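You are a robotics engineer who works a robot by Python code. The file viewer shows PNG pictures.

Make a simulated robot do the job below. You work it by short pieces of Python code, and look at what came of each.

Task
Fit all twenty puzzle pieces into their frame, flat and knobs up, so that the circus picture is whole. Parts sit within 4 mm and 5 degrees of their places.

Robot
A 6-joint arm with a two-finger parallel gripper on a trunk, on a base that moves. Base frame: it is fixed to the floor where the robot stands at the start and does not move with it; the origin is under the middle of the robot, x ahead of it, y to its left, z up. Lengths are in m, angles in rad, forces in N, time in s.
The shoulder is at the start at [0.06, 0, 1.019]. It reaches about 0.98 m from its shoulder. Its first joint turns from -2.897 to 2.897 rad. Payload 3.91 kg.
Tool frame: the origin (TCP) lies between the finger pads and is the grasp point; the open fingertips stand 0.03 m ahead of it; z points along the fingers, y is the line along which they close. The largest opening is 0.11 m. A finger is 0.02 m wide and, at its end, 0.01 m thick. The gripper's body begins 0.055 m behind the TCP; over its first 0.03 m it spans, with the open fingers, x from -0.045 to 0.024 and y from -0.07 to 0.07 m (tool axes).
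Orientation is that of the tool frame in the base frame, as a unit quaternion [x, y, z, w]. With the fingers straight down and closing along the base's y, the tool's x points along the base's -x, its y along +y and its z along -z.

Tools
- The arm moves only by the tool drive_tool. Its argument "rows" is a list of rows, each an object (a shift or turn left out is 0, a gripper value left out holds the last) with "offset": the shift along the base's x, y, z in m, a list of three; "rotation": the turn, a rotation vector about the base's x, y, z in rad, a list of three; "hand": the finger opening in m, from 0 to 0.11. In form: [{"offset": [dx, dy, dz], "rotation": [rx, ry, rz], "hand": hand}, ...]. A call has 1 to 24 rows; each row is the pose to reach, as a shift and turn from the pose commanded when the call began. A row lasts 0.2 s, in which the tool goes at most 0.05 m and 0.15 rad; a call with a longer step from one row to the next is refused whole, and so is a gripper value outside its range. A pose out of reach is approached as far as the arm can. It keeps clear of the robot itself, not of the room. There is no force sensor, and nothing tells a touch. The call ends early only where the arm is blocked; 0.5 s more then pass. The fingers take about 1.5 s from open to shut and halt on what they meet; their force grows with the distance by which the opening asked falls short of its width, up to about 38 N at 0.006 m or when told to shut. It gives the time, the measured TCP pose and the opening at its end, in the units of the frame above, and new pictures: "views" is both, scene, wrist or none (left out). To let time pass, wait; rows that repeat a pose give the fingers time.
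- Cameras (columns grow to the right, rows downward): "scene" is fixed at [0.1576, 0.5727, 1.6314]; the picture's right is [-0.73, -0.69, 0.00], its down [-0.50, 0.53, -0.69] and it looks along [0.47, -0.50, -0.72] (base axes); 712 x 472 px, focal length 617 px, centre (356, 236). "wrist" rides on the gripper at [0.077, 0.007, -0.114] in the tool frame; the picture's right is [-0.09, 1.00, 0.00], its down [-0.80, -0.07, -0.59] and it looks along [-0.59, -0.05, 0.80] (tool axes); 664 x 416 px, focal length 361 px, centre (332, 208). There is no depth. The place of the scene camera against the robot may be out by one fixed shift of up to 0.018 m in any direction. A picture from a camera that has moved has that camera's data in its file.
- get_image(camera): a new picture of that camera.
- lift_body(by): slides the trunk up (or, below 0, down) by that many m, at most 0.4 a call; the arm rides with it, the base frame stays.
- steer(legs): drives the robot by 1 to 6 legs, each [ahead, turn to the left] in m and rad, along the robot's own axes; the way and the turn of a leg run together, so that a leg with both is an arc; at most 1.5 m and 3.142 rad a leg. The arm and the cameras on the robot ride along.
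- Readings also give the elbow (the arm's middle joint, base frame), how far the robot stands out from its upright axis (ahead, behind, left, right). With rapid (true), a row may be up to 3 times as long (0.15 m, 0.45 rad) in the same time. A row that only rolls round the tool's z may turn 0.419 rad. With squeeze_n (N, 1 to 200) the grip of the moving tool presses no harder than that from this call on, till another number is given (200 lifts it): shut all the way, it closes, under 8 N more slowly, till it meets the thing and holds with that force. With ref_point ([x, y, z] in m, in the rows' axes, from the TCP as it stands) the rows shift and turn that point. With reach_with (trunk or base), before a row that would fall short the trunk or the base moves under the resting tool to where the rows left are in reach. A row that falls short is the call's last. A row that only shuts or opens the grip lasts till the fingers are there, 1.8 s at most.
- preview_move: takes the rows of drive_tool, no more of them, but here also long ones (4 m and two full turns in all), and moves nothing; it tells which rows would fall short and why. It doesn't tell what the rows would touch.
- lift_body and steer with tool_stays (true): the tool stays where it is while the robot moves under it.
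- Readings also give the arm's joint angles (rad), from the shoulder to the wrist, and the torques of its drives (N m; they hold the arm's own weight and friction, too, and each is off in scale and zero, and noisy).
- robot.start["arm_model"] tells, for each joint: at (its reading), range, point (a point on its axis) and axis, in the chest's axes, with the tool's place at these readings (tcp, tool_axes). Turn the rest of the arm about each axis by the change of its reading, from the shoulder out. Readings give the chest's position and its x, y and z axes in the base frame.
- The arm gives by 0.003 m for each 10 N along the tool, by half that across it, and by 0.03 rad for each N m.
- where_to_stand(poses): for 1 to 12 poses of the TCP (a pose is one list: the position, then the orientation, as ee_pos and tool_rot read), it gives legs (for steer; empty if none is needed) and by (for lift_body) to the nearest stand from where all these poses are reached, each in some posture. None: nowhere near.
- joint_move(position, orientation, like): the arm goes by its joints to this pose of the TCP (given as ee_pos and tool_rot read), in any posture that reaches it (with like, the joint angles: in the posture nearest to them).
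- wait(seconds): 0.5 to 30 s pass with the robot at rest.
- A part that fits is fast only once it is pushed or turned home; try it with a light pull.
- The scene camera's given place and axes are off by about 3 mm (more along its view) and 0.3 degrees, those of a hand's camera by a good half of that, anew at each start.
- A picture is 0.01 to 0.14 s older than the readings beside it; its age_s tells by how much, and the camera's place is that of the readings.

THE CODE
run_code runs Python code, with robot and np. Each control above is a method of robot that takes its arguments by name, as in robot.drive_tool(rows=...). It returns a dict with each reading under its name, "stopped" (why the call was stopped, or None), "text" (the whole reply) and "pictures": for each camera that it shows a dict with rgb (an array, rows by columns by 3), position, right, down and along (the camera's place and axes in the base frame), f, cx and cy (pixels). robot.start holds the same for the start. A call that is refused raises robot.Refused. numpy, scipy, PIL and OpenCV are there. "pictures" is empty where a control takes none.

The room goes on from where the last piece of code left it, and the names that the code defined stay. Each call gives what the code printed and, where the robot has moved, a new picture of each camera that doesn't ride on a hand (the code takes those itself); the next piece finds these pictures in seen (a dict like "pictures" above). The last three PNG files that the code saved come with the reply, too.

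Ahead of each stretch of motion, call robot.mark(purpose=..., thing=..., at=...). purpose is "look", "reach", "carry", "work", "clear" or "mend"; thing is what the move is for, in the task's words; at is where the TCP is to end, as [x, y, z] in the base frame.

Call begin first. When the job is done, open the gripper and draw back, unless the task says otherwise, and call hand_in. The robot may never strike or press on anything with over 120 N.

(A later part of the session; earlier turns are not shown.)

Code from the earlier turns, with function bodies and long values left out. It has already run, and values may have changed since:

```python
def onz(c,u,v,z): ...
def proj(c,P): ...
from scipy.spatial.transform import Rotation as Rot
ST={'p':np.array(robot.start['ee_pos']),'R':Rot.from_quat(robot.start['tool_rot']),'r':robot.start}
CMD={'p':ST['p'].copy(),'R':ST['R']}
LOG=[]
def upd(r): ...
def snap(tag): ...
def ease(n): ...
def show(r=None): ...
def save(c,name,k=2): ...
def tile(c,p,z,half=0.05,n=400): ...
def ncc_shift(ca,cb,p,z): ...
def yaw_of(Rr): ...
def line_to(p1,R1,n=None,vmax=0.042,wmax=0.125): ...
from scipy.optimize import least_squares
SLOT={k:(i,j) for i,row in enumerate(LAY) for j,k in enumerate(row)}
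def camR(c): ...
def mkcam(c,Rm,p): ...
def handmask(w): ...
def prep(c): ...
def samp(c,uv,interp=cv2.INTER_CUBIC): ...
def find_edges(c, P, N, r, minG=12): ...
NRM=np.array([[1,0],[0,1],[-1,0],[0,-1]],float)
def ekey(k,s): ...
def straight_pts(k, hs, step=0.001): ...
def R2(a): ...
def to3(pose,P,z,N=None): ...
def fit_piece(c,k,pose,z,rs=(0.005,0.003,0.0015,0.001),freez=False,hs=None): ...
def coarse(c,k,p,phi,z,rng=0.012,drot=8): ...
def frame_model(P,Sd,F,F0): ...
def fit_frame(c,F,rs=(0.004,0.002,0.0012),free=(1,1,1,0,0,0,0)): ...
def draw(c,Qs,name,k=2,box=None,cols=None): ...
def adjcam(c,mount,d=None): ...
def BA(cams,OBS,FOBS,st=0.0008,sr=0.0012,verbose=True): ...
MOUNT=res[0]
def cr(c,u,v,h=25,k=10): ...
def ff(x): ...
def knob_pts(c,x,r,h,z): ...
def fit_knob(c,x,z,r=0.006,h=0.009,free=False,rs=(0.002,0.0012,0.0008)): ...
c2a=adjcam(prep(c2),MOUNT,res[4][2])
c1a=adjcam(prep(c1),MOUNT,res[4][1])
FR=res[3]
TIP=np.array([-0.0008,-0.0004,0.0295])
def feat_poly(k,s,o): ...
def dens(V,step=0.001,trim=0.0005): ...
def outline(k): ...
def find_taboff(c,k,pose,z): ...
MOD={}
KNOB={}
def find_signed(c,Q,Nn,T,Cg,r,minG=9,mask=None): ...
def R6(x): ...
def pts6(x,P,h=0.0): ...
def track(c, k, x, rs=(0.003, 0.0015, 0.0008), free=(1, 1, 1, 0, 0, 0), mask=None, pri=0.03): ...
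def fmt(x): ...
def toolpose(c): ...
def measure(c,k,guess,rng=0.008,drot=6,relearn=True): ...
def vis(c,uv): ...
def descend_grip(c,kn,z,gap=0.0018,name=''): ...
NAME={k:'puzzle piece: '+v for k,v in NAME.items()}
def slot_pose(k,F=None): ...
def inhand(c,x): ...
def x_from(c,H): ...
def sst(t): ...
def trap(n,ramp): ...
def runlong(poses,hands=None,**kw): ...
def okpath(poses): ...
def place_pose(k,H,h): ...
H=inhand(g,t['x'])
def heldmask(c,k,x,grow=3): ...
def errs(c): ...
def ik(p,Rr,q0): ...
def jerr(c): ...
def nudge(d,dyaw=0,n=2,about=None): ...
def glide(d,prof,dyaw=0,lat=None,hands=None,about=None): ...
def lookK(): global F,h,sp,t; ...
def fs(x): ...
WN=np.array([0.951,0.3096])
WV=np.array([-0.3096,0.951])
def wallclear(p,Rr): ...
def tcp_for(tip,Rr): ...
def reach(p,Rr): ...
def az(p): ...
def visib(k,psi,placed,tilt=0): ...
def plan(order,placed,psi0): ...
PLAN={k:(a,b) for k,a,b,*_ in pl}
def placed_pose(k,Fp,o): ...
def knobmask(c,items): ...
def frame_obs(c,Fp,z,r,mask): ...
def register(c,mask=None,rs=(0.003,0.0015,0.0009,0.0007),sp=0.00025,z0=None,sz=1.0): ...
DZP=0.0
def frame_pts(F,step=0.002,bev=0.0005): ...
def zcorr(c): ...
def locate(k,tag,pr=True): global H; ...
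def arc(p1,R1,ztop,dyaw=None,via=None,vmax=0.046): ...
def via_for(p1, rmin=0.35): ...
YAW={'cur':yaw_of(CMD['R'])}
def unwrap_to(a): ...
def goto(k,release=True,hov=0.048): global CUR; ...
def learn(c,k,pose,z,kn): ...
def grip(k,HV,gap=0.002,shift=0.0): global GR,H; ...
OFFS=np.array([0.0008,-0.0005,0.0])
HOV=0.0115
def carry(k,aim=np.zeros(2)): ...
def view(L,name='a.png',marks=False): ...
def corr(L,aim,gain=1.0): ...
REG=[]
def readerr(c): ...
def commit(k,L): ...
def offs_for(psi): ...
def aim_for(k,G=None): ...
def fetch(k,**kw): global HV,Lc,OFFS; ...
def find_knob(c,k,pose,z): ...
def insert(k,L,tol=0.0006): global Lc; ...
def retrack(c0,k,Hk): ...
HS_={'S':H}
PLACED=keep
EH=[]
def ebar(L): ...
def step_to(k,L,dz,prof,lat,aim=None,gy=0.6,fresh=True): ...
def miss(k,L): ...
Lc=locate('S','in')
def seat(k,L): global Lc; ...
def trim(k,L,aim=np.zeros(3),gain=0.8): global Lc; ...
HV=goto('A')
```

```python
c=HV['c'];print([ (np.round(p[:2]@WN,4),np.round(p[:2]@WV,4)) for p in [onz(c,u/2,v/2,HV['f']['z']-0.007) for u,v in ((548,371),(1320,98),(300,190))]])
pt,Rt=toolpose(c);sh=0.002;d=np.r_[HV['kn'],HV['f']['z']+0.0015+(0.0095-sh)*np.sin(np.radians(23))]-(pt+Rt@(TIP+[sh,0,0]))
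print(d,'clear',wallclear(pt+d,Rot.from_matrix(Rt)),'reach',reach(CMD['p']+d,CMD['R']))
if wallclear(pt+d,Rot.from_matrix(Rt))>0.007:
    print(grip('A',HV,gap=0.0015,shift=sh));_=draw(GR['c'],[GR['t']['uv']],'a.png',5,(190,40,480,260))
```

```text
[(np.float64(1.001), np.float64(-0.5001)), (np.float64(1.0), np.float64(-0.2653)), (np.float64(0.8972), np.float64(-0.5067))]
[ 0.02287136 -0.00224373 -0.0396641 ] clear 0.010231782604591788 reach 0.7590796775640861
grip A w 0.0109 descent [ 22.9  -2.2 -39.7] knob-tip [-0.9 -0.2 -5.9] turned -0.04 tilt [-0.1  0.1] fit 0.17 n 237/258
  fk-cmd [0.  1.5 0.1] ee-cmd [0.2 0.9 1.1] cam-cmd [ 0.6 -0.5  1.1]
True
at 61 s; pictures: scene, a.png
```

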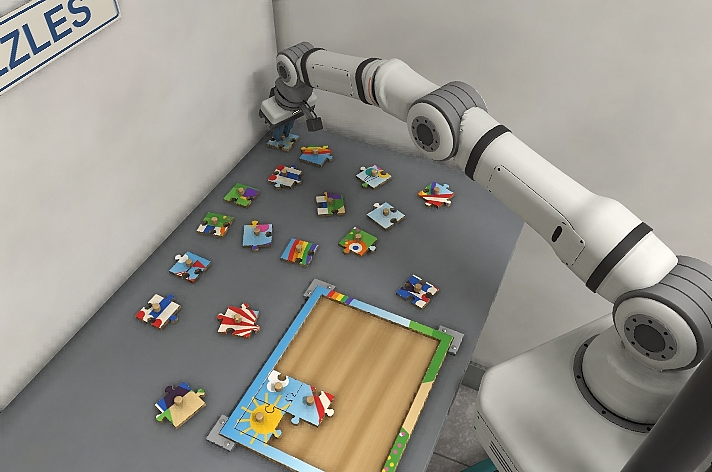

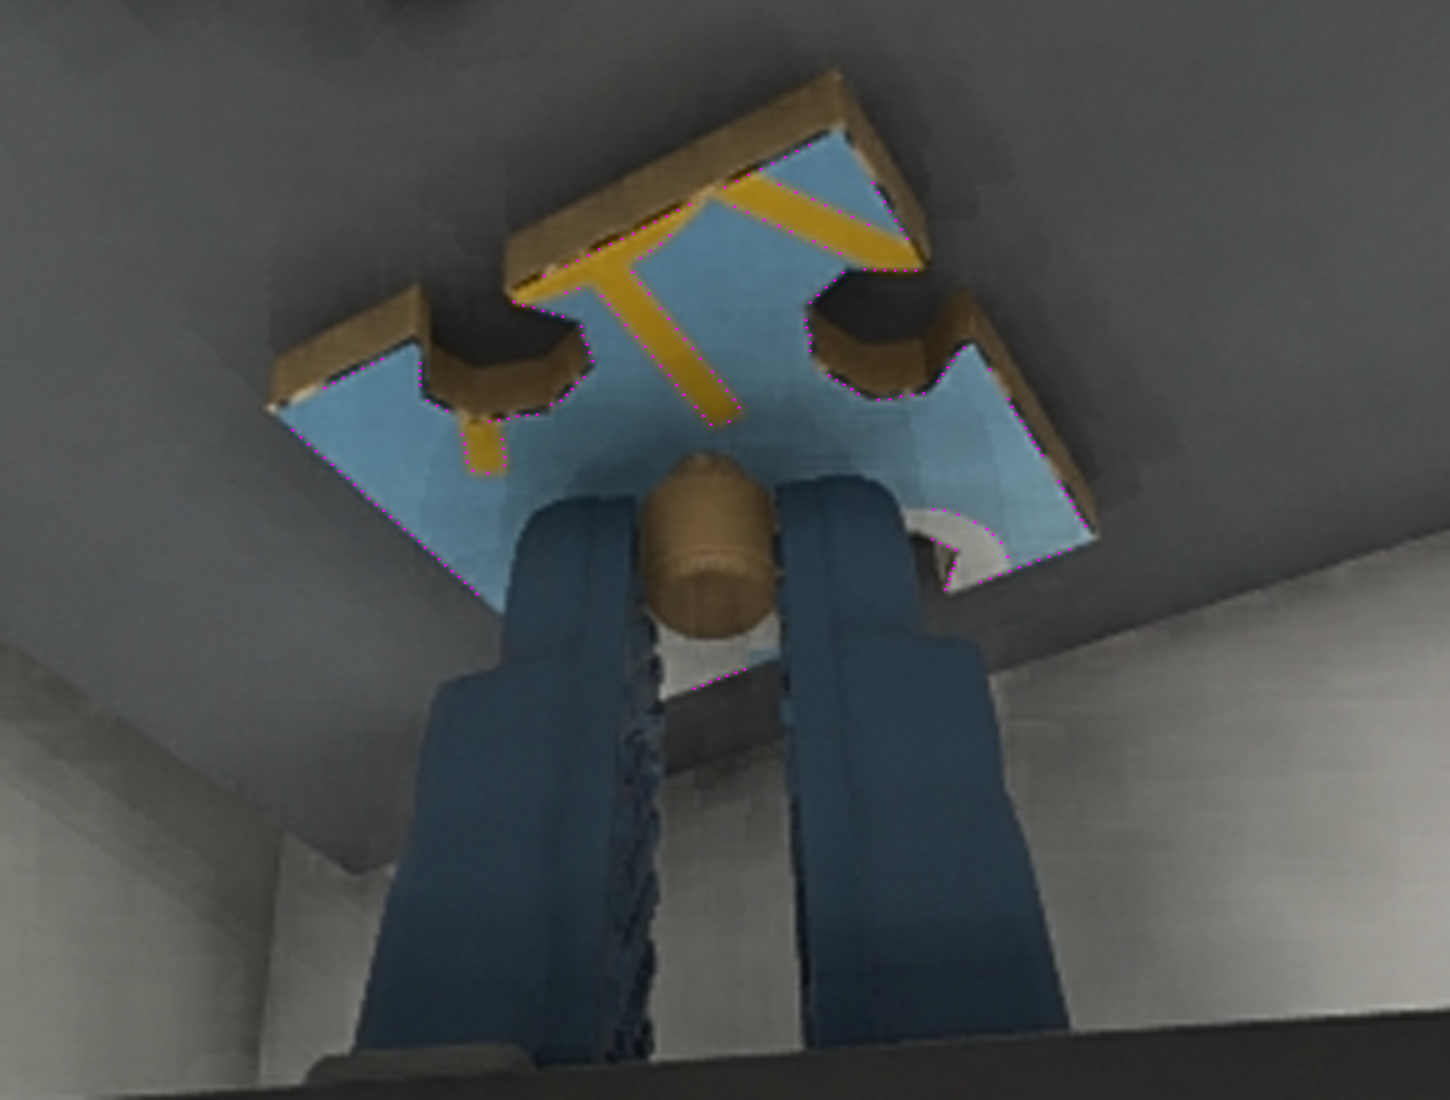

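```python
def arc2(p1,dyaw,ztop,via=None,vmax=0.047,lead=0.25,rdel=0):
    # as arc, for a pure turn about the vertical; the travel may end before the turn does
    p0=CMD['p'].copy();R0=CMD['R'];p1=np.array(p1,float)
    for n in range(7,40):
      for ramp in ((4,) if n<24 else (4,3,2,1.2)):
       for nt in range(n-2,max(3,n-7),-1):
        s=np.r_[trap(nt,3.5),np.ones(n-nt)];s[0]*=lead*2;sr=np.r_[np.zeros(rdel),trap(n-1-rdel,ramp),1];i=np.arange(1,n+1)
        xy=p0[:2]+s[:,None]*(p1-p0)[:2]
        if via is not None: xy=xy+(4*s*(1-s))[:,None]*np.array(via)
        up=1-(1-np.clip(i/3.,0,1))**2;dn=np.r_[np.ones(n-5),0.9,0.62,0.3,0.08,0];z=np.minimum(p0[2]+(ztop-p0[2])*up,p1[2]+(ztop-p1[2])*dn)
        poses=[(np.r_[xy[q],z[q]],Rot.from_euler('z',dyaw*sr[q])*R0) for q in range(n)];al=[(p0,R0)]+poses
        if max(np.linalg.norm(a[0]-b[0]) for a,b in zip(al,al[1:]))<=vmax and max((a[1]*b[1].inv()).magnitude() for a,b in zip(al,al[1:]))<=0.1492 and min(wallclear(*q) for q in poses)>=min(0.02,wallclear(p0,R0)-0.0005): return poses
def carry(k,aim=np.zeros(2),far=False,**kw):
    dy=(FR['pose'][2]-GR['t']['x'][2]+np.pi)%(2*np.pi)-np.pi;want=PLAN[k][1]-PLAN[k][0];dy+=2*np.pi*round((want-dy)/(2*np.pi))
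    R1=Rot.from_euler('z',dy)*CMD['R'];sp=slot_pose(k)
    p1=np.r_[sp[:2]+R2(sp[2])@aim,FR['z']+HOV]-R1.apply(H[0])-OFFS
    poses=arc(p1,R1,CMD['p'][2]+0.038,dyaw=dy,via=via_for(p1))
    if far or min(wallclear(*q) for q in poses)<0.018: poses=arc2(p1,dy,CMD['p'][2]+0.038,via=via_for(p1),**kw)
    if poses is None: print('no path');return None
    cl=min(wallclear(*q) for q in poses)
    print('carry',k,len(poses),'rows, turn %.0f, wall clearance %.3f, reach %.3f..%.3f'%(np.degrees(dy),cl,min(reach(*q) for q in poses),max(reach(*q) for q in poses)))
    if cl<0.008 or not okpath(poses): return None
    robot.mark(purpose='carry',thing=NAME[k],at=[float(p1[0]),float(p1[1]),float(p1[2]-HOV)])
    r=runlong(poses);YAW['cur']+=dy;EH.clear()
    return locate(k,'over')
OFFS=offs_for(PLAN['A'][1]);print(OFFS)
Lc=carry('A',aim_for('A')[:2],far=True,lead=0.5)
if Lc: errs(Lc['c']);show();view(Lc,marks=True)
```

```text
[ 0.00107966 -0.00081853  0.0003    ]
carry A 24 rows, turn 178, wall clearance 0.016, reach 0.520..0.755
over A: off U 3.12 V -1.54 phi -0.25 dz 8.60 | tilt -0.5 0.2 slip [-0.28  0.02 -0.41 -0.03] fit 0.21 n225 | reg [-2.6  1.5  0.1  0.4  0.2] sd [0.16 0.11 0.08] rms 0.20 inl 0.93 | true-cmd [ 4.7 -1.4 -2.2]
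     nb {'K': ([-0.16, 0.36, 0.14], 157), 'T': ([0.07, 0.07, 0.11], 90), 'S': ([0.35, -0.26, -0.01], 212)} tq [-0.6, -23.13, -0.37, -6.57, 0.14, 0.44, 0.04]
  fk-cmd [ 2.1  0.9 -1.8] ee-cmd [ 0.2 -0.5 -1.5] cam-cmd [ 2.2  0.1 -2.3]
t 66.1 ee [0.51, 0.3413, 0.8526] err mm [ 0.2 -0.5 -1.5] rot err deg [ 0.02  0.   -0.05] w 0.0109 q [-1.108, 0.682, 0.0, 1.778, 0.37, 0.977, -2.517]
at 66 s; pictures: scene, a.png
```

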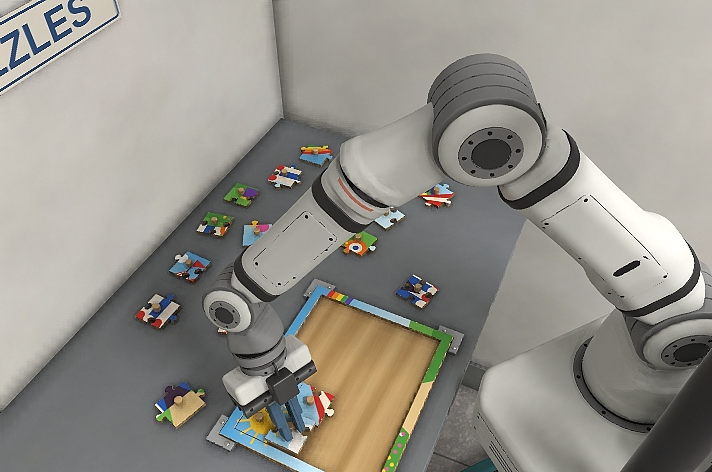

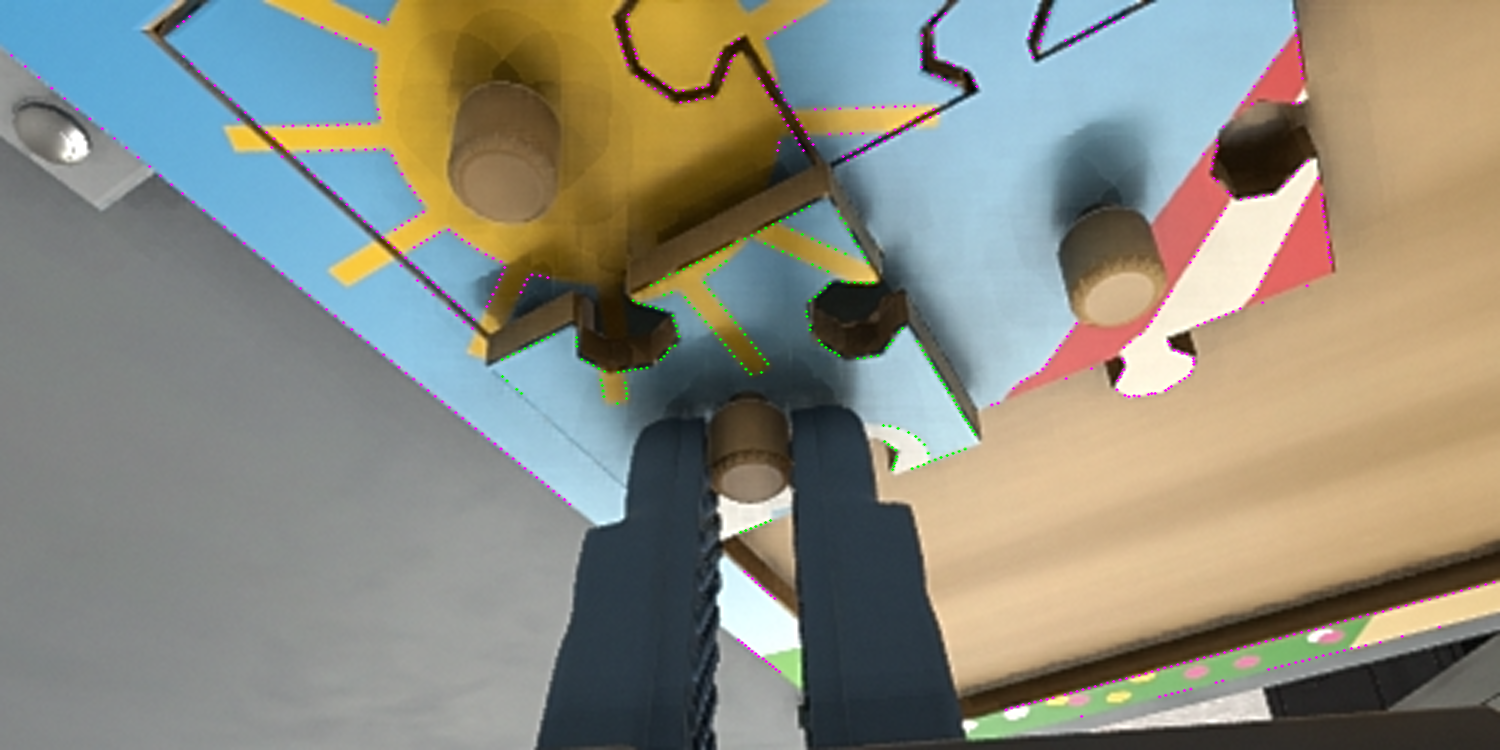

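```python
print(aim_for('A',Lc['G'])*1e3)
step_to('A',Lc,0.0082,[0.3,0.7,0.92,1.0],[0.35,0.72,0.93,1.0]);EH.clear();Lc=locate('A','low');errs(Lc['c']);view(Lc)
```

```text
[0.06734849 0.01334336 0.        ]
   step [-3.39  0.52 -0.4 ]
low A: off U -0.19 V -0.14 phi -0.34 dz 9.00 | tilt -0.5 0.2 slip [-0.27  0.02 -0.4  -0.03] fit 0.20 n223 | reg [-2.8  0.1  0.1  1.   0.2] sd [0.16 0.11 0.08] rms 0.22 inl 0.96 | true-cmd [ 4.5 -1.6 -1.4]
     nb {'K': ([-0.16, 0.32, 0.12], 161), 'T': ([0.07, 0.05, 0.07], 68), 'S': ([0.35, -0.26, -0.0], 193)} tq [-0.52, -23.24, -0.62, -6.85, 0.26, 0.35, 0.03]
  fk-cmd [ 0.9  0.7 -0.4] ee-cmd [ 0.7 -0.5 -0.6] cam-cmd [ 1.7 -1.5 -0.4]
at 67 s; pictures: scene, a.png
```

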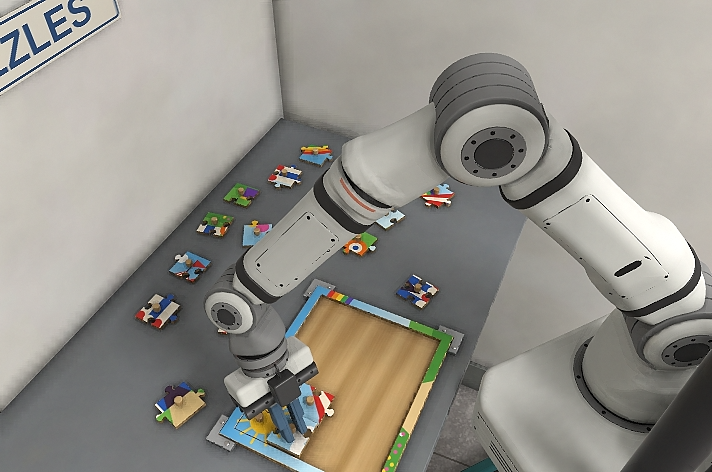

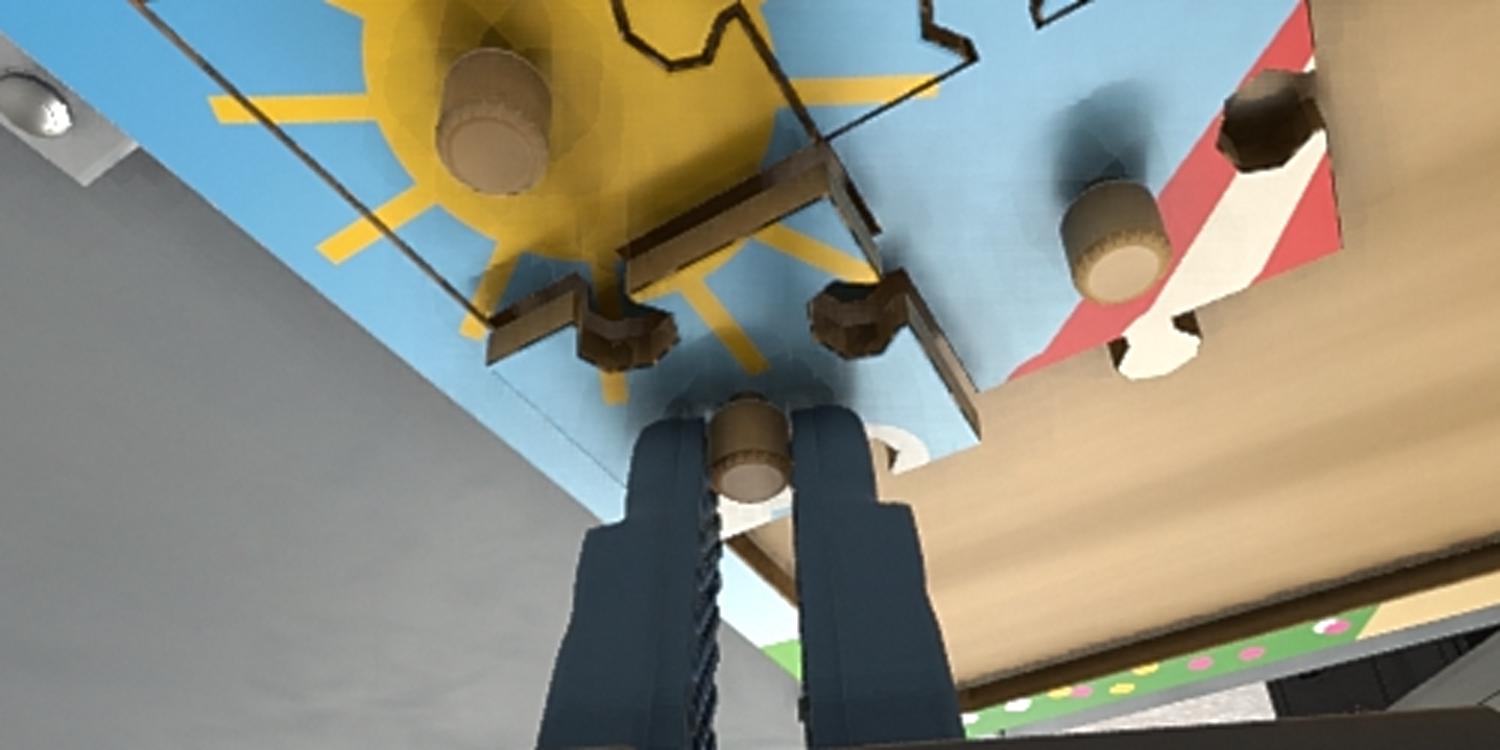

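```python
step_to('A',Lc,0.0048,[0.25,0.6,0.88,1.0],[0.8,1,1,1]);Lc=locate('A','in');view(Lc)
```

```text
step [ 0.2   0.21 -4.2 ]
in A: off U -1.07 V -0.24 phi 0.20 dz 4.73 | tilt -0.5 -0.2 slip [-0.5   0.04 -0.67  0.04] fit 0.22 n217 | reg [-2.1  1.4  0.3  0.6  0.1] sd [0.16 0.11 0.08] rms 0.21 inl 0.92 | true-cmd [ 3.7 -2.2 -1.2]
     nb {'K': ([-0.16, 0.33, 0.17], 158), 'T': ([0.04, 0.09, 0.08], 79), 'S': ([0.29, -0.27, -0.05], 201)} tq [0.27, -22.68, -0.4, -6.34, 0.15, 0.31, 0.03]
at 68 s; pictures: scene, a.png
```

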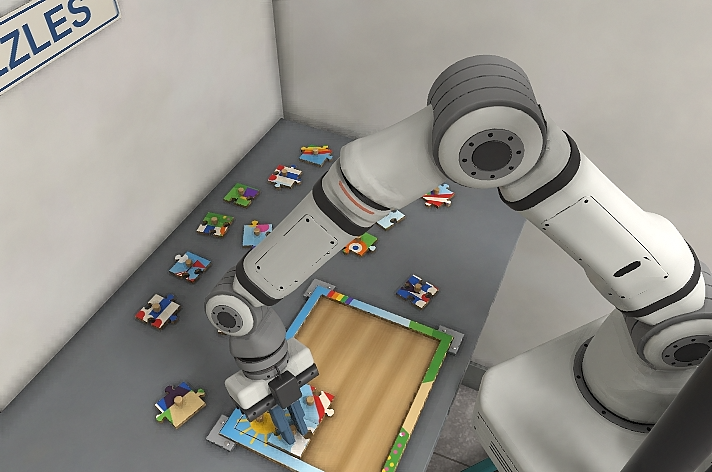

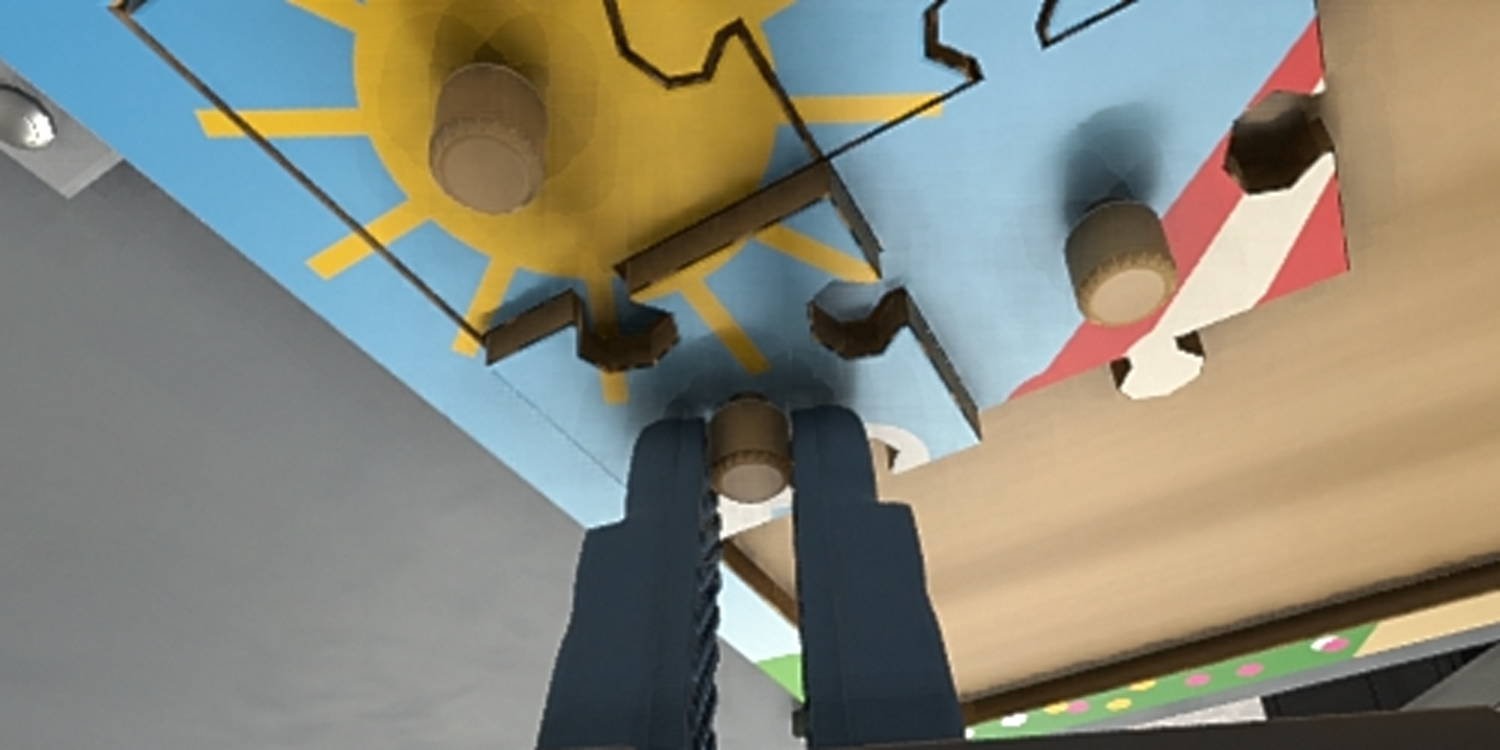

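```python
step_to('A',Lc,-0.001,[0.4,0.8,1.0],[0.8,1,1],aim=np.array([-0.0003,0,0]),gy=0.3);Lc=locate('A','seat');view(Lc)
```

```text
step [ 0.28  0.24 -5.76]
seat A: off U 0.07 V -0.27 phi 0.16 dz 0.22 | tilt 0.0 -0.3 slip [ 0.16 -0.04  0.07 -0.  ] fit 0.22 n251 | reg [-3.5  0.7  0.1  0.6  0.1] sd [0.15 0.1  0.07] rms 0.22 inl 0.95 | true-cmd [ 3.9 -2.1 -0.7]
     nb {'K': ([0.06, 0.17, 0.2], 151), 'T': ([-0.04, 0.15, 0.08], 95), 'S': ([0.19, -0.34, 0.06], 217)} tq [-0.12, -22.45, -0.81, -6.89, 0.2, 0.39, 0.08]
at 69 s; pictures: scene, a.png
```

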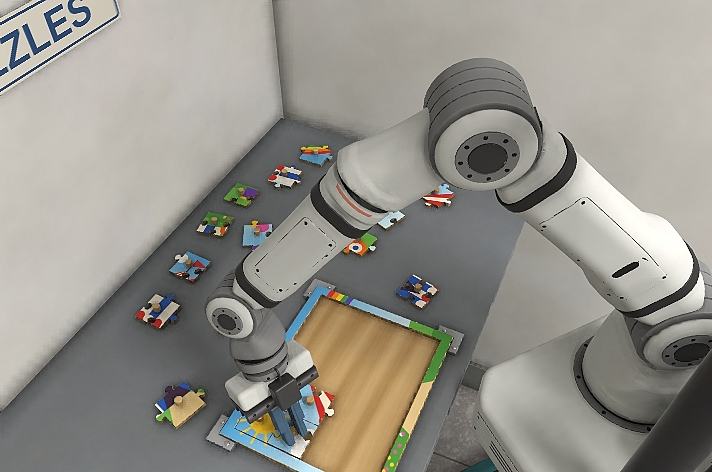

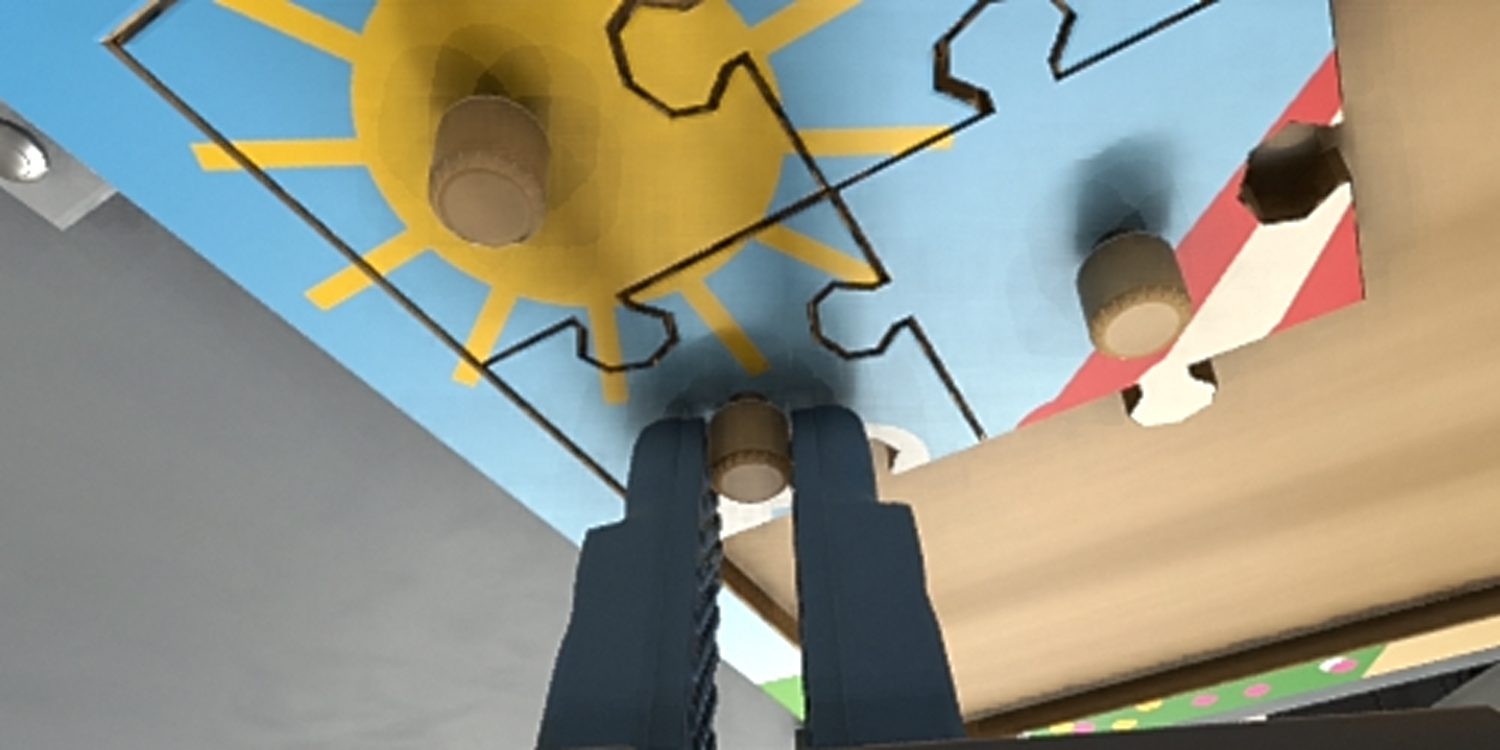

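```python
commit('A',Lc)
def locate(k,tag,pr=True):
    c=adjcam(prep(snap(tag+k)),MOUNT);xp=x_from(c,H)
    tz=track(c,k,xp,rs=(0.002,0.001,0.0007),free=(1,1,1,1,0,0));t6=track(c,k,tz['x'],rs=(0.0008,0.0007),free=(1,1,1,1,1,1))
    t=track(c,k,xp,rs=(0.0015,0.001,0.0007),free=(1,1,1,0,0,0)) if abs(tz['x'][3]-xp[3])<0.0008 else tz
    G=register(c,heldmask(c,k,t['x']),z0=FR['z']-zcorr(c),sz=0.6,rs=(0.004,0.002,0.001,0.0007));sp=placed_pose(k,G['Fp'],np.zeros(3))
    e=np.r_[(t['x'][:2]-sp[:2])@R2(sp[2]),(t['x'][2]-sp[2]+np.pi)%(2*np.pi)-np.pi];dz=t['x'][3]-G['z']-DZP
    pt,Rt=toolpose(c);true=pt-np.r_[G['x'][:2]*1e-3,G['z']-FR['z']];i,j=SLOT[k]
    if pr:
        print('%s %s: U %.2f V %.2f phi %.2f dz %.2f | tilt %.1f %.1f slip'%(tag,k,e[0]*1e3,e[1]*1e3,np.degrees(e[2]),dz*1e3,*np.degrees(t6['x'][4:])),np.round((tz['x']-xp)[[0,1,3,2]]*[1e3,1e3,1e3,57.3],1),'fit %.2f n%d'%(t['rms'],t['n']),'| reg',np.round(G['x'][:4],1),'sd',np.round(G['sd'][[0,1,3]],2),'inl %.2f'%G['inl'],'| e',np.round((true-CMD['p'])*1e3,1),
         {q:(np.round(o*[1e3,1e3,57.3],2).tolist(),G['n'][q]) for q,o in G['O'].items() if abs(SLOT[q][0]-i)+abs(SLOT[q][1]-j)==1},'tq2',ST['r']['joint torques'][1])
    return dict(c=c,t=t,t6=t6,G=G,e=e,dz=dz,sp=sp,true=true,cmd=CMD['p'].copy(),about=t['x'][:2]-pt[:2])
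def sane(L): return L['G']['inl']>0.85 and L['t']['n']>50 and np.abs(L['e'][:2]).max()<0.006 and np.abs(L['t6']['x'][4:]).max()<0.04 and L['G']['sd'][:2].max()<0.6
def place(k):
    global Lc
    if not sane(Lc): print('odd look');view(Lc,marks=True);return False
    step_to(k,Lc,0.0085,[0.35,0.7,0.92,1.0],[0.45,0.82,0.97,1.0]);EH.clear();Lc=locate(k,'low')
    for it in range(2):
        if not sane(Lc): print('odd look');view(Lc,marks=True);return False
        if miss(k,Lc)<0.001: break
        step_to(k,Lc,0.0083,[0.5,0.9,1.0],[0.5,0.9,1.0]);Lc=locate(k,'low')
    if miss(k,Lc)>0.0012: print('not lined up');view(Lc);return False
    step_to(k,Lc,0.0045,[0.12,0.45,0.82,1.0],[0.8,1,1,1]);Lc=locate(k,'in')
    if Lc['dz']>0.0058 or not sane(Lc): print('caught?');view(Lc);return False
    return seat(k,Lc)
if fetch('O'): print(place('O'))
```

```text
placed {'K': [0.06, 0.17, 0.2], 'T': [-0.04, 0.15, 0.08], 'S': [0.19, -0.34, 0.06], 'A': [0.07, -0.27, 0.16]}
to O 16 rows, wall clearance 0.076
  fk-cmd [ 1.6  0.4 -1.6] ee-cmd [ 1.3 -0.7 -2. ] cam-cmd [ 1.7 -0.5 -2.7]
O pose [709.1 -86. ] -3.39 z 804.07 [34, 49, 31, 34] rms 0.14 knob local [-0.7  1.6] e 0.17 33
  vs map [-3.2  2.5  0.2]
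grip O w 0.0107 descent [ -5.5   3.7 -46.5] knob-tip [ 0.7 -0.9 -3.2] turned -0.01 tilt [0.2 0.1] fit 0.19 n 181/186
  fk-cmd [ 1.3  1.4 -0.9] ee-cmd [ 0.6  1.  -0.7] cam-cmd [ 1.4 -0.5 -0.1]
carry O 18 rows, turn 22, wall clearance 0.081, reach 0.417..0.518
over O: U 1.05 V -1.35 phi -0.27 dz 10.24 | tilt -0.5 -0.2 slip [-0.1  0.1 -0.4  0. ] fit 0.22 n181 | reg [-1.6  1.7  0.1 -0.1] sd [0.09 0.13 0.09] inl 0.85 | e [ 3.9 -2.9 -1. ] {'A': ([0.37, -0.29, 0.06], 270)} tq2 -19.02
  fk-cmd [ 2.1  0.2 -1.2] ee-cmd [ 1.7 -0.3 -0.7] cam-cmd [ 2.3 -1.2 -1.5]
   step [-1.11  0.82 -1.74]
low O: U -0.91 V -0.01 phi -0.29 dz 10.04 | tilt -0.4 -0.2 slip [-0.1  0.1 -0.4  0. ] fit 0.23 n182 | reg [-2.1  1.9  0.2  0.1] sd [0.1  0.13 0.09] inl 0.85 | e [ 2.7 -3.1  0.6] {'A': ([0.35, -0.29, 0.07], 271)} tq2 -19.16
odd look
False
at 81 s; pictures: scene, hover.png, a.png
```

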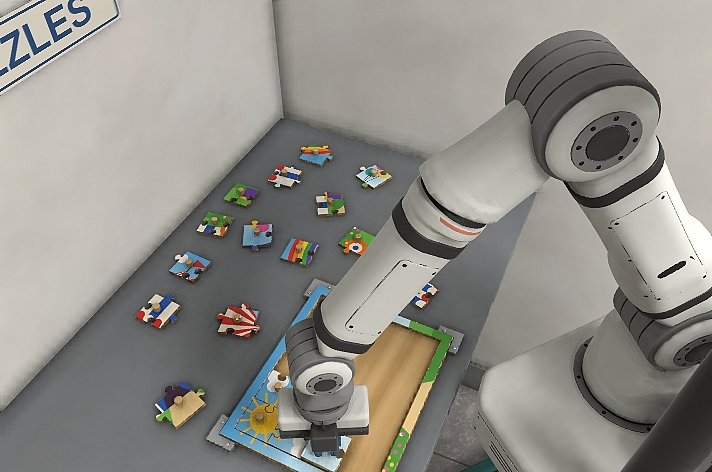

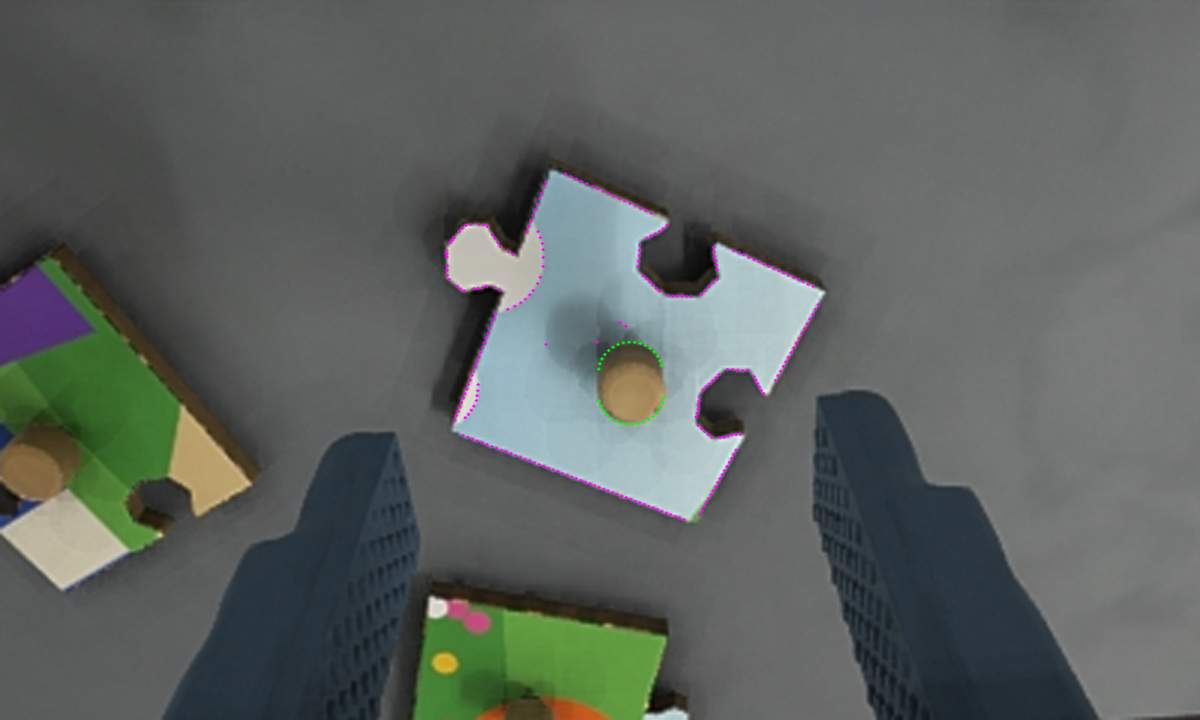

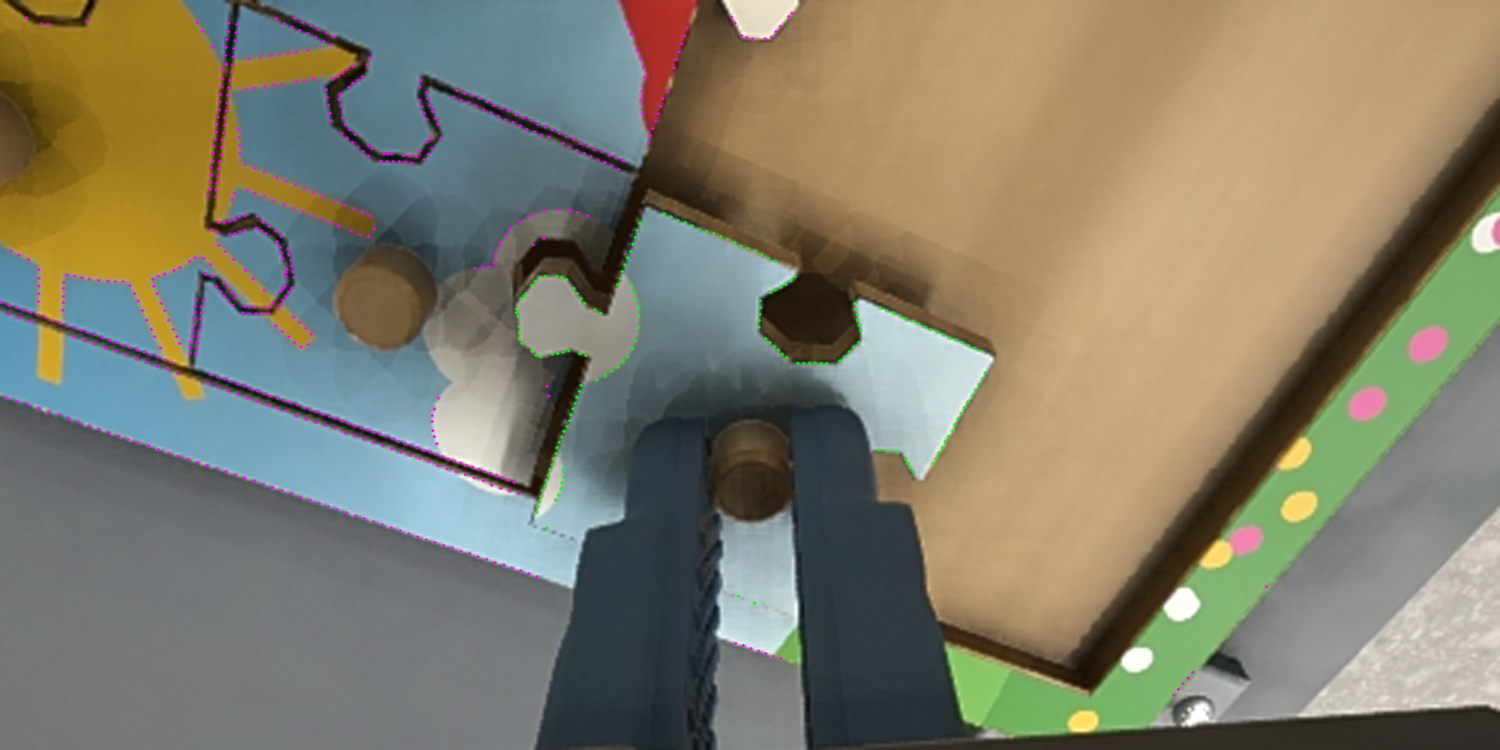

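```python
def edge_report(c,G,m=None):
    fo=frame_obs(c,G['Fp'],G['z'],0.002,np.zeros_like(c['mask']) if m is None else m);out={}
    for q in range(8):
        s=fo[3]==q
        if s.sum()>5:
            p=np.array([onz(c,u,v,G['z'])[:2] for u,v in fo[1][s]]);loc=(p-G['Fp'][:2])@R2(G['Fp'][2]);out[q]=(round(float(np.median((loc-fo[0][s])@NRM[q%4])*1e3),2),int(s.sum()))
    return out
print(edge_report(Lc['c'],Lc['G'],heldmask(Lc['c'],'O',Lc['t']['x'])),{q:np.round(o*[1e3,1e3,57.3],2).tolist() for q,o in Lc['G']['O'].items()},Lc['G']['x'])
cA=adjcam(prep([c for c in LOG if c['tag']=='seatA'][0]),MOUNT);G=register(cA,rs=(0.004,0.002,0.001,0.0007));print(edge_report(cA,G),G['x'])
keep=PLACED;PLACED={}
for c in (c1a,c2a): G=register(c);print(edge_report(c,G),G['x'])
PLACED=keep
```

```text
{0: (0.16, 7), 1: (0.17, 77), 2: (1.29, 63), 5: (-0.13, 86), 6: (0.61, 59)} {'K': [0.2, 0.13, 0.28], 'S': [0.28, -0.4, 0.17], 'A': [0.35, -0.29, 0.07]} [-2.14305668  1.88827058  0.21427439  0.12266632  0.12594277]
{1: (0.22, 59), 2: (0.26, 49), 5: (-0.14, 75), 6: (0.37, 20)} [-3.52843064  0.70665997  0.12294526 -0.02835003  0.15688136]
{0: (-0.31, 68), 1: (-0.01, 140), 2: (0.08, 119), 3: (0.02, 95), 4: (0.01, 75), 5: (0.03, 162), 6: (-0.13, 137), 7: (0.03, 123)} [ 0.20234586  0.1455417  -0.08195196 -0.09005935  0.02131423]
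{0: (-0.14, 121), 3: (0.04, 64), 4: (0.15, 132), 7: (-0.02, 79)} [-0.00461226  0.05531145 -0.0578297   0.02219109 -0.06936763]
at 81 s; pictures: none, as the robot has not moved
```

```python
def register(c,mask=None,rs=(0.004,0.002,0.0012,0.0008),sp=0.00025,z0=None,sz=1.0,stilt=1.0,dbg=False):
    prep(c);mask=np.zeros_like(c['mask']) if mask is None else mask
    ks=[k for k in PLACED if (np.r_[slot_pose(k)[:2],FR['z']]-c['position'])@c['along']>0.07 and vis(c,proj(c,to3(slot_pose(k),MOD[k]['P'],FR['z']))).sum()>25]
    NG=8;x=np.zeros(NG+3*len(ks));ctr=toolpose(c)[0][:2];z0=FR['z'] if z0 is None else z0;piv=np.r_[ctr,z0];Rc=camR(c)
    def un(x):
        a=x[2]*0.005;Fp=np.r_[ctr+R2(a)@(FR['pose'][:2]-ctr)+x[:2]*1e-3,FR['pose'][2]+a];Rt=Rot.from_rotvec([x[6]*1e-3,x[7]*1e-3,0]).as_matrix()
        return Fp,z0+x[3]*1e-3,{k:PLACED[k]+x[NG+3*i:NG+3+3*i]*[1e-3,1e-3,0.02] for i,k in enumerate(ks)},mkcam(c,Rt@Rc,piv+Rt@(c['position']-piv))
    for it,r in enumerate(rs):
        Fp,z,O,cc=un(x);m=mask|knobmask(c,[(p[:2]+R2(p[2])@KNOB[k],z) for k in PLACED for p in [placed_pose(k,Fp,O.get(k,PLACED[k]))]])
        fo=frame_obs(cc,Fp,z,max(r,0.0012),m);obs={};Nf=NRM[fo[3]%4]*np.where(fo[3]>=4,-1,1)[:,None]
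        for k in ks:
            M=MOD[k];Q,Nn=to3(placed_pose(k,Fp,O[k]),M['P'],z,M['N']);uv,Np,ok=find_signed(cc,Q,Nn,np.cross([0,0,1.],Nn),M['C'],r,mask=m);obs[k]=(M['P'][ok],uv[ok],Np[ok],(M['N']*(M['kind']<2)[:,None])[ok])
        def f(x):
            Fp,z,O,cc=un(x);o=[((proj(cc,to3(Fp,fo[0]+Nf*x[4]*1e-3,z))-fo[1])*fo[2]).sum(1)]
            o+=[((proj(cc,to3(placed_pose(k,Fp,O[k]),obs[k][0]-obs[k][3]*x[5]*1e-3,z))-obs[k][1])*obs[k][2]).sum(1) for k in ks]
            return np.concatenate(o)
        npz=sum(len(obs[k][0]) for k in ks);fsn=np.r_[np.full(len(fo[0]),0.8 if r<0.0015 else 1.5),np.full(npz,0.3 if r<0.0015 else 1.0)];sg=np.r_[np.full(len(fo[0]),1.0),np.full(npz,0.6)]
        for _ in range(3):
            w=1/np.sqrt(1+(f(x)/fsn)**2);pw=np.r_[1/1.5,1/1.5,1/0.5,1/sz,1/0.3,1/0.15,1/stilt,1/stilt,np.tile([1e-3/sp]*3,len(ks))*(3 if it==0 else 1)]
            s=least_squares(lambda x:np.r_[f(x)*w/sg,x*pw],x,max_nfev=3);x=s.x
    Fp,z,O,cc=un(x);e=f(x);inl=np.abs(e)<0.7;cov=np.linalg.inv(s.jac.T@s.jac);sd=np.sqrt(np.diag(cov))
    if dbg: print('   x',np.round(x[:NG],2),'sd',np.round(sd[:NG],2),'inl %.2f'%inl.mean(),edge_report(cc,dict(Fp=Fp,z=z),m))
    return dict(Fp=Fp,z=z,O=O,x=x[:NG],sd=sd[:NG],rms=float(np.sqrt(np.mean(e[inl]**2))),inl=float(inl.mean()),nf=len(fo[0]),n={k:len(obs[k][0]) for k in ks},uv=np.vstack([fo[1]]+[obs[k][1] for k in ks])[inl],fo=fo,ef=e[:len(fo[0])])
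keep=dict(PLACED)
for tag,pl_ in (('lowO','KTSA'),('seatA','KTSA'),('trimS','KTS'),('seatT','KT')):
    c=adjcam(prep([c for c in LOG if c['tag']==tag][-1]),MOUNT);PLACED={q:keep[q] for q in pl_};m=heldmask(c,'O',Lc['t']['x']) if tag=='lowO' else None
    for st in (0.01,1.0,10):
        print(tag,st,end='');G=register(c,m,z0=FR['z']-zcorr(c),sz=0.6,stilt=st,dbg=True)
    print('     ',{q:np.round(o*[1e3,1e3,57.3],2).tolist() for q,o in G['O'].items()})
PLACED=keep
```

```text
lowO 0.01   x [-2.46  1.46  0.17  0.64  0.24  0.09  0.   -0.  ] sd [0.07 0.1  0.17 0.07 0.04 0.02 0.01 0.01] inl 0.95 {0: (0.24, 7), 1: (0.17, 78), 2: (0.52, 62), 5: (-0.17, 85), 6: (-0.29, 62)}
lowO 1.0   x [-2.35  1.51  0.32  0.69  0.25  0.07  1.18 -1.37] sd [0.08 0.1  0.18 0.08 0.04 0.02 0.83 0.73] inl 0.94 {0: (0.26, 7), 1: (0.17, 78), 2: (0.56, 62), 5: (-0.16, 84), 6: (-0.32, 63)}
lowO 10   x [-2.2   1.55  0.53  0.76  0.25  0.05  3.43 -2.62] sd [0.1  0.1  0.19 0.08 0.04 0.02 1.53 1.08] inl 0.94 {0: (0.29, 7), 1: (0.16, 78), 2: (0.5, 62), 5: (-0.14, 84), 6: (-0.34, 63)}
      {'K': [0.23, 0.15, 0.21], 'S': [0.31, -0.29, 0.11], 'A': [0.41, -0.26, 0.03]}
seatA 0.01   x [-3.41  0.65  0.15  0.67  0.18  0.05 -0.    0.  ] sd [0.13 0.07 0.19 0.06 0.05 0.01 0.01 0.01] inl 0.97 {1: (0.2, 59), 2: (0.05, 49), 5: (-0.17, 74), 6: (0.25, 20)}
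seatA 1.0   x [-3.41  0.61  0.08  0.7   0.19  0.05 -0.9   0.02] sd [0.13 0.08 0.21 0.07 0.05 0.01 0.62 0.61] inl 0.97 {1: (0.2, 58), 2: (0.17, 49), 5: (-0.19, 74), 6: (0.34, 20)}
seatA 10   x [-3.42  0.58  0.06  0.71  0.2   0.05 -1.72 -0.37] sd [0.12 0.08 0.21 0.07 0.05 0.01 0.81 0.8 ] inl 0.97 {1: (0.21, 57), 2: (0.2, 49), 5: (-0.2, 74), 6: (0.39, 20)}
      {'K': [0.16, 0.17, 0.23], 'T': [-0.03, 0.23, 0.05], 'S': [0.26, -0.31, 0.05], 'A': [0.1, -0.14, 0.06]}
trimS 0.01   x [ 0.3  -2.25  0.71  0.35  0.25  0.09  0.   -0.  ] sd [0.12 0.05 0.2  0.08 0.03 0.02 0.01 0.01] inl 0.94 {0: (0.3, 50), 1: (0.23, 43), 3: (0.78, 21), 4: (-0.34, 51), 5: (-0.25, 45), 7: (0.64, 18)}
trimS 1.0   x [ 0.42 -2.06  0.42  0.31  0.22  0.06  2.16 -1.54] sd [0.12 0.07 0.21 0.09 0.03 0.02 0.57 0.81] inl 0.96 {0: (0.29, 50), 1: (0.2, 42), 3: (0.36, 21), 4: (-0.27, 51), 5: (-0.22, 45), 7: (0.12, 19)}
trimS 10   x [ 0.51 -2.    0.33  0.35  0.21  0.05  2.46 -4.04] sd [0.12 0.08 0.22 0.1  0.03 0.02 0.77 1.39] inl 0.96 {0: (0.3, 50), 1: (0.19, 42), 3: (0.2, 21), 4: (-0.23, 51), 5: (-0.21, 45), 7: (0.0, 19)}
      {'K': [-0.21, 0.37, 0.2], 'T': [-0.13, 0.25, 0.06], 'S': [0.32, 0.07, 0.01]}
seatT 0.01   x [ 0.5   1.12 -0.03 -0.23  0.16  0.06  0.    0.  ] sd [0.09 0.16 0.15 0.15 0.03 0.03 0.01 0.01] inl 0.98 {0: (0.13, 77), 1: (0.17, 73), 4: (-0.14, 79), 5: (-0.22, 61)}
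seatT 1.0   x [ 0.46  1.13 -0.12 -0.2   0.16  0.06  0.7   0.43] sd [0.1  0.16 0.18 0.15 0.03 0.03 0.81 0.88] inl 0.98 {0: (0.14, 76), 1: (0.17, 73), 4: (-0.15, 79), 5: (-0.22, 61)}
seatT 10   x [ 0.35  1.16 -0.36 -0.11  0.16  0.05  2.33  2.02] sd [0.12 0.16 0.23 0.16 0.03 0.03 1.37 1.79] inl 0.98 {0: (0.17, 76), 1: (0.16, 73), 4: (-0.17, 79), 5: (-0.19, 61)}
      {'K': [0.13, 0.33, 0.24], 'T': [-0.07, 0.33, -0.21]}
at 81 s; pictures: none, as the robot has not moved
```

```python
HS_['O']=H
g=adjcam(prep([c for c in LOG if c['tag']=='gripA'][0]),MOUNT);pt,Rt=toolpose(g);tip=pt+Rt@(TIP+[0.002,0,0]);ph=np.radians(200.6)
t=track(g,'A',np.r_[tip[:2]-R2(ph)@KNOB['A']-[0.001,0],ph,tip[2]-0.0059],free=(1,1,1,1,0,0));HS_['A']=inhand(g,t['x'])
FR0=dict(FR);keep=dict(PLACED)
for scl in (1.0,1.002,1.004):
    FR.update(a=FR0['a']*scl,b=FR0['b']*scl,bw=FR0['bw']*scl);PITCH=0.054*scl;print('scale',scl)
    for tag,pl_ in (('lowO','KTSA'),('seatA','KTS'),('trimS','KT'),('seatS','KT'),('seatT','K')):
        k=tag[-1];c=adjcam(prep([c for c in LOG if c['tag']==tag][-1]),MOUNT);PLACED={q:keep[q] for q in pl_}
        t=track(c,k,x_from(c,HS_[k]),rs=(0.0015,0.001,0.0007));G=register(c,heldmask(c,k,t['x']),z0=FR['z']-zcorr(c),sz=0.6,stilt=1.5);sp=placed_pose(k,G['Fp'],np.zeros(3))
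        print('  ',tag,'dz %.2f'%((t['x'][3]-G['z'])*1e3),'off',np.round((t['x'][:2]-sp[:2])@R2(sp[2])*1e3,2),'rms %.3f inl %.3f'%(G['rms'],G['inl']),np.round(G['x'],2),{q:np.round(o[:2]*1e3,2).tolist() for q,o in G['O'].items()})
PLACED=keep
```

```text
scale 1.0
   lowO dz 9.45 off [-0.66  0.28] rms 0.215 inl 0.948 [-2.29  1.53  0.39  0.72  0.25  0.06  1.84 -1.96] {'K': [0.29, 0.18], 'S': [0.42, -0.24], 'A': [0.51, -0.24]}
   seatA dz 0.00 off [-0.03 -0.14] rms 0.201 inl 0.951 [-3.38  0.59  0.09  0.73  0.2   0.07 -1.14 -0.09] {'K': [0.12, 0.17], 'T': [-0.06, 0.23], 'S': [0.26, -0.28]}
   trimS dz -0.33 off [0.55 0.04] rms 0.174 inl 0.981 [ 0.37 -2.1   0.38  0.41  0.22  0.05  2.03 -2.51] {'K': [-0.11, 0.4], 'T': [-0.07, 0.3]}
   seatS dz -0.31 off [-0.32 -0.38] rms 0.176 inl 0.983 [ 0.33 -1.01  0.3   0.26  0.22  0.06  2.19 -2.72] {'K': [-0.08, 0.41], 'T': [-0.2, 0.31]}
   seatT dz -0.12 off [-0.09  0.49] rms 0.138 inl 0.978 [ 0.47  1.07 -0.11 -0.16  0.16  0.04  0.61  0.25] {'K': [0.1, 0.36]}
scale 1.002
   lowO dz 9.71 off [-0.58  0.2 ] rms 0.212 inl 0.947 [-2.28  1.39  0.37  0.46  0.25  0.05  1.38 -1.45] {'K': [0.24, 0.21], 'S': [0.42, -0.16], 'A': [0.53, -0.22]}
   seatA dz 0.08 off [ 0.02 -0.14] rms 0.198 inl 0.951 [-3.41  0.36  0.03  0.65  0.2   0.06 -1.    0.24] {'K': [0.03, 0.21], 'T': [-0.14, 0.35], 'S': [0.26, -0.19]}
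   trimS dz -0.15 off [0.61 0.19] rms 0.176 inl 0.979 [ 0.34 -2.38  0.39  0.23  0.23  0.04  1.45 -2.22] {'K': [-0.07, 0.44], 'T': [-0.01, 0.41]}
   seatS dz -0.14 off [-0.26 -0.23] rms 0.178 inl 0.982 [ 0.3  -1.29  0.28  0.08  0.23  0.05  1.61 -2.43] {'K': [-0.05, 0.45], 'T': [-0.15, 0.42]}
   seatT dz -0.04 off [-0.08  0.6 ] rms 0.135 inl 0.978 [ 0.37  0.81 -0.12 -0.24  0.17  0.03  0.51  0.29] {'K': [0.13, 0.41]}
scale 1.004
   lowO dz 9.94 off [-0.51  0.17] rms 0.203 inl 0.943 [-2.23  1.21  0.41  0.22  0.24  0.03  0.96 -1.09] {'K': [0.18, 0.24], 'S': [0.4, -0.06], 'A': [0.55, -0.18]}
   seatA dz 0.19 off [ 0.15 -0.18] rms 0.202 inl 0.952 [-3.52  0.12  0.01  0.54  0.21  0.04 -1.07  0.62] {'K': [0.0, 0.24], 'T': [-0.17, 0.44], 'S': [0.29, -0.12]}
   trimS dz 0.02 off [0.68 0.33] rms 0.181 inl 0.981 [ 0.3  -2.65  0.37  0.06  0.24  0.02  0.91 -1.95] {'K': [-0.03, 0.48], 'T': [0.05, 0.52]}
   seatS dz 0.04 off [-0.19 -0.09] rms 0.185 inl 0.987 [ 0.27 -1.57  0.26 -0.09  0.25  0.03  1.   -2.15] {'K': [-0.02, 0.49], 'T': [-0.09, 0.53]}
   seatT dz 0.03 off [-0.06  0.72] rms 0.144 inl 0.983 [ 0.28  0.54 -0.13 -0.31  0.19  0.03  0.53  0.29] {'K': [0.16, 0.47]}
at 81 s; pictures: none, as the robot has not moved
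```

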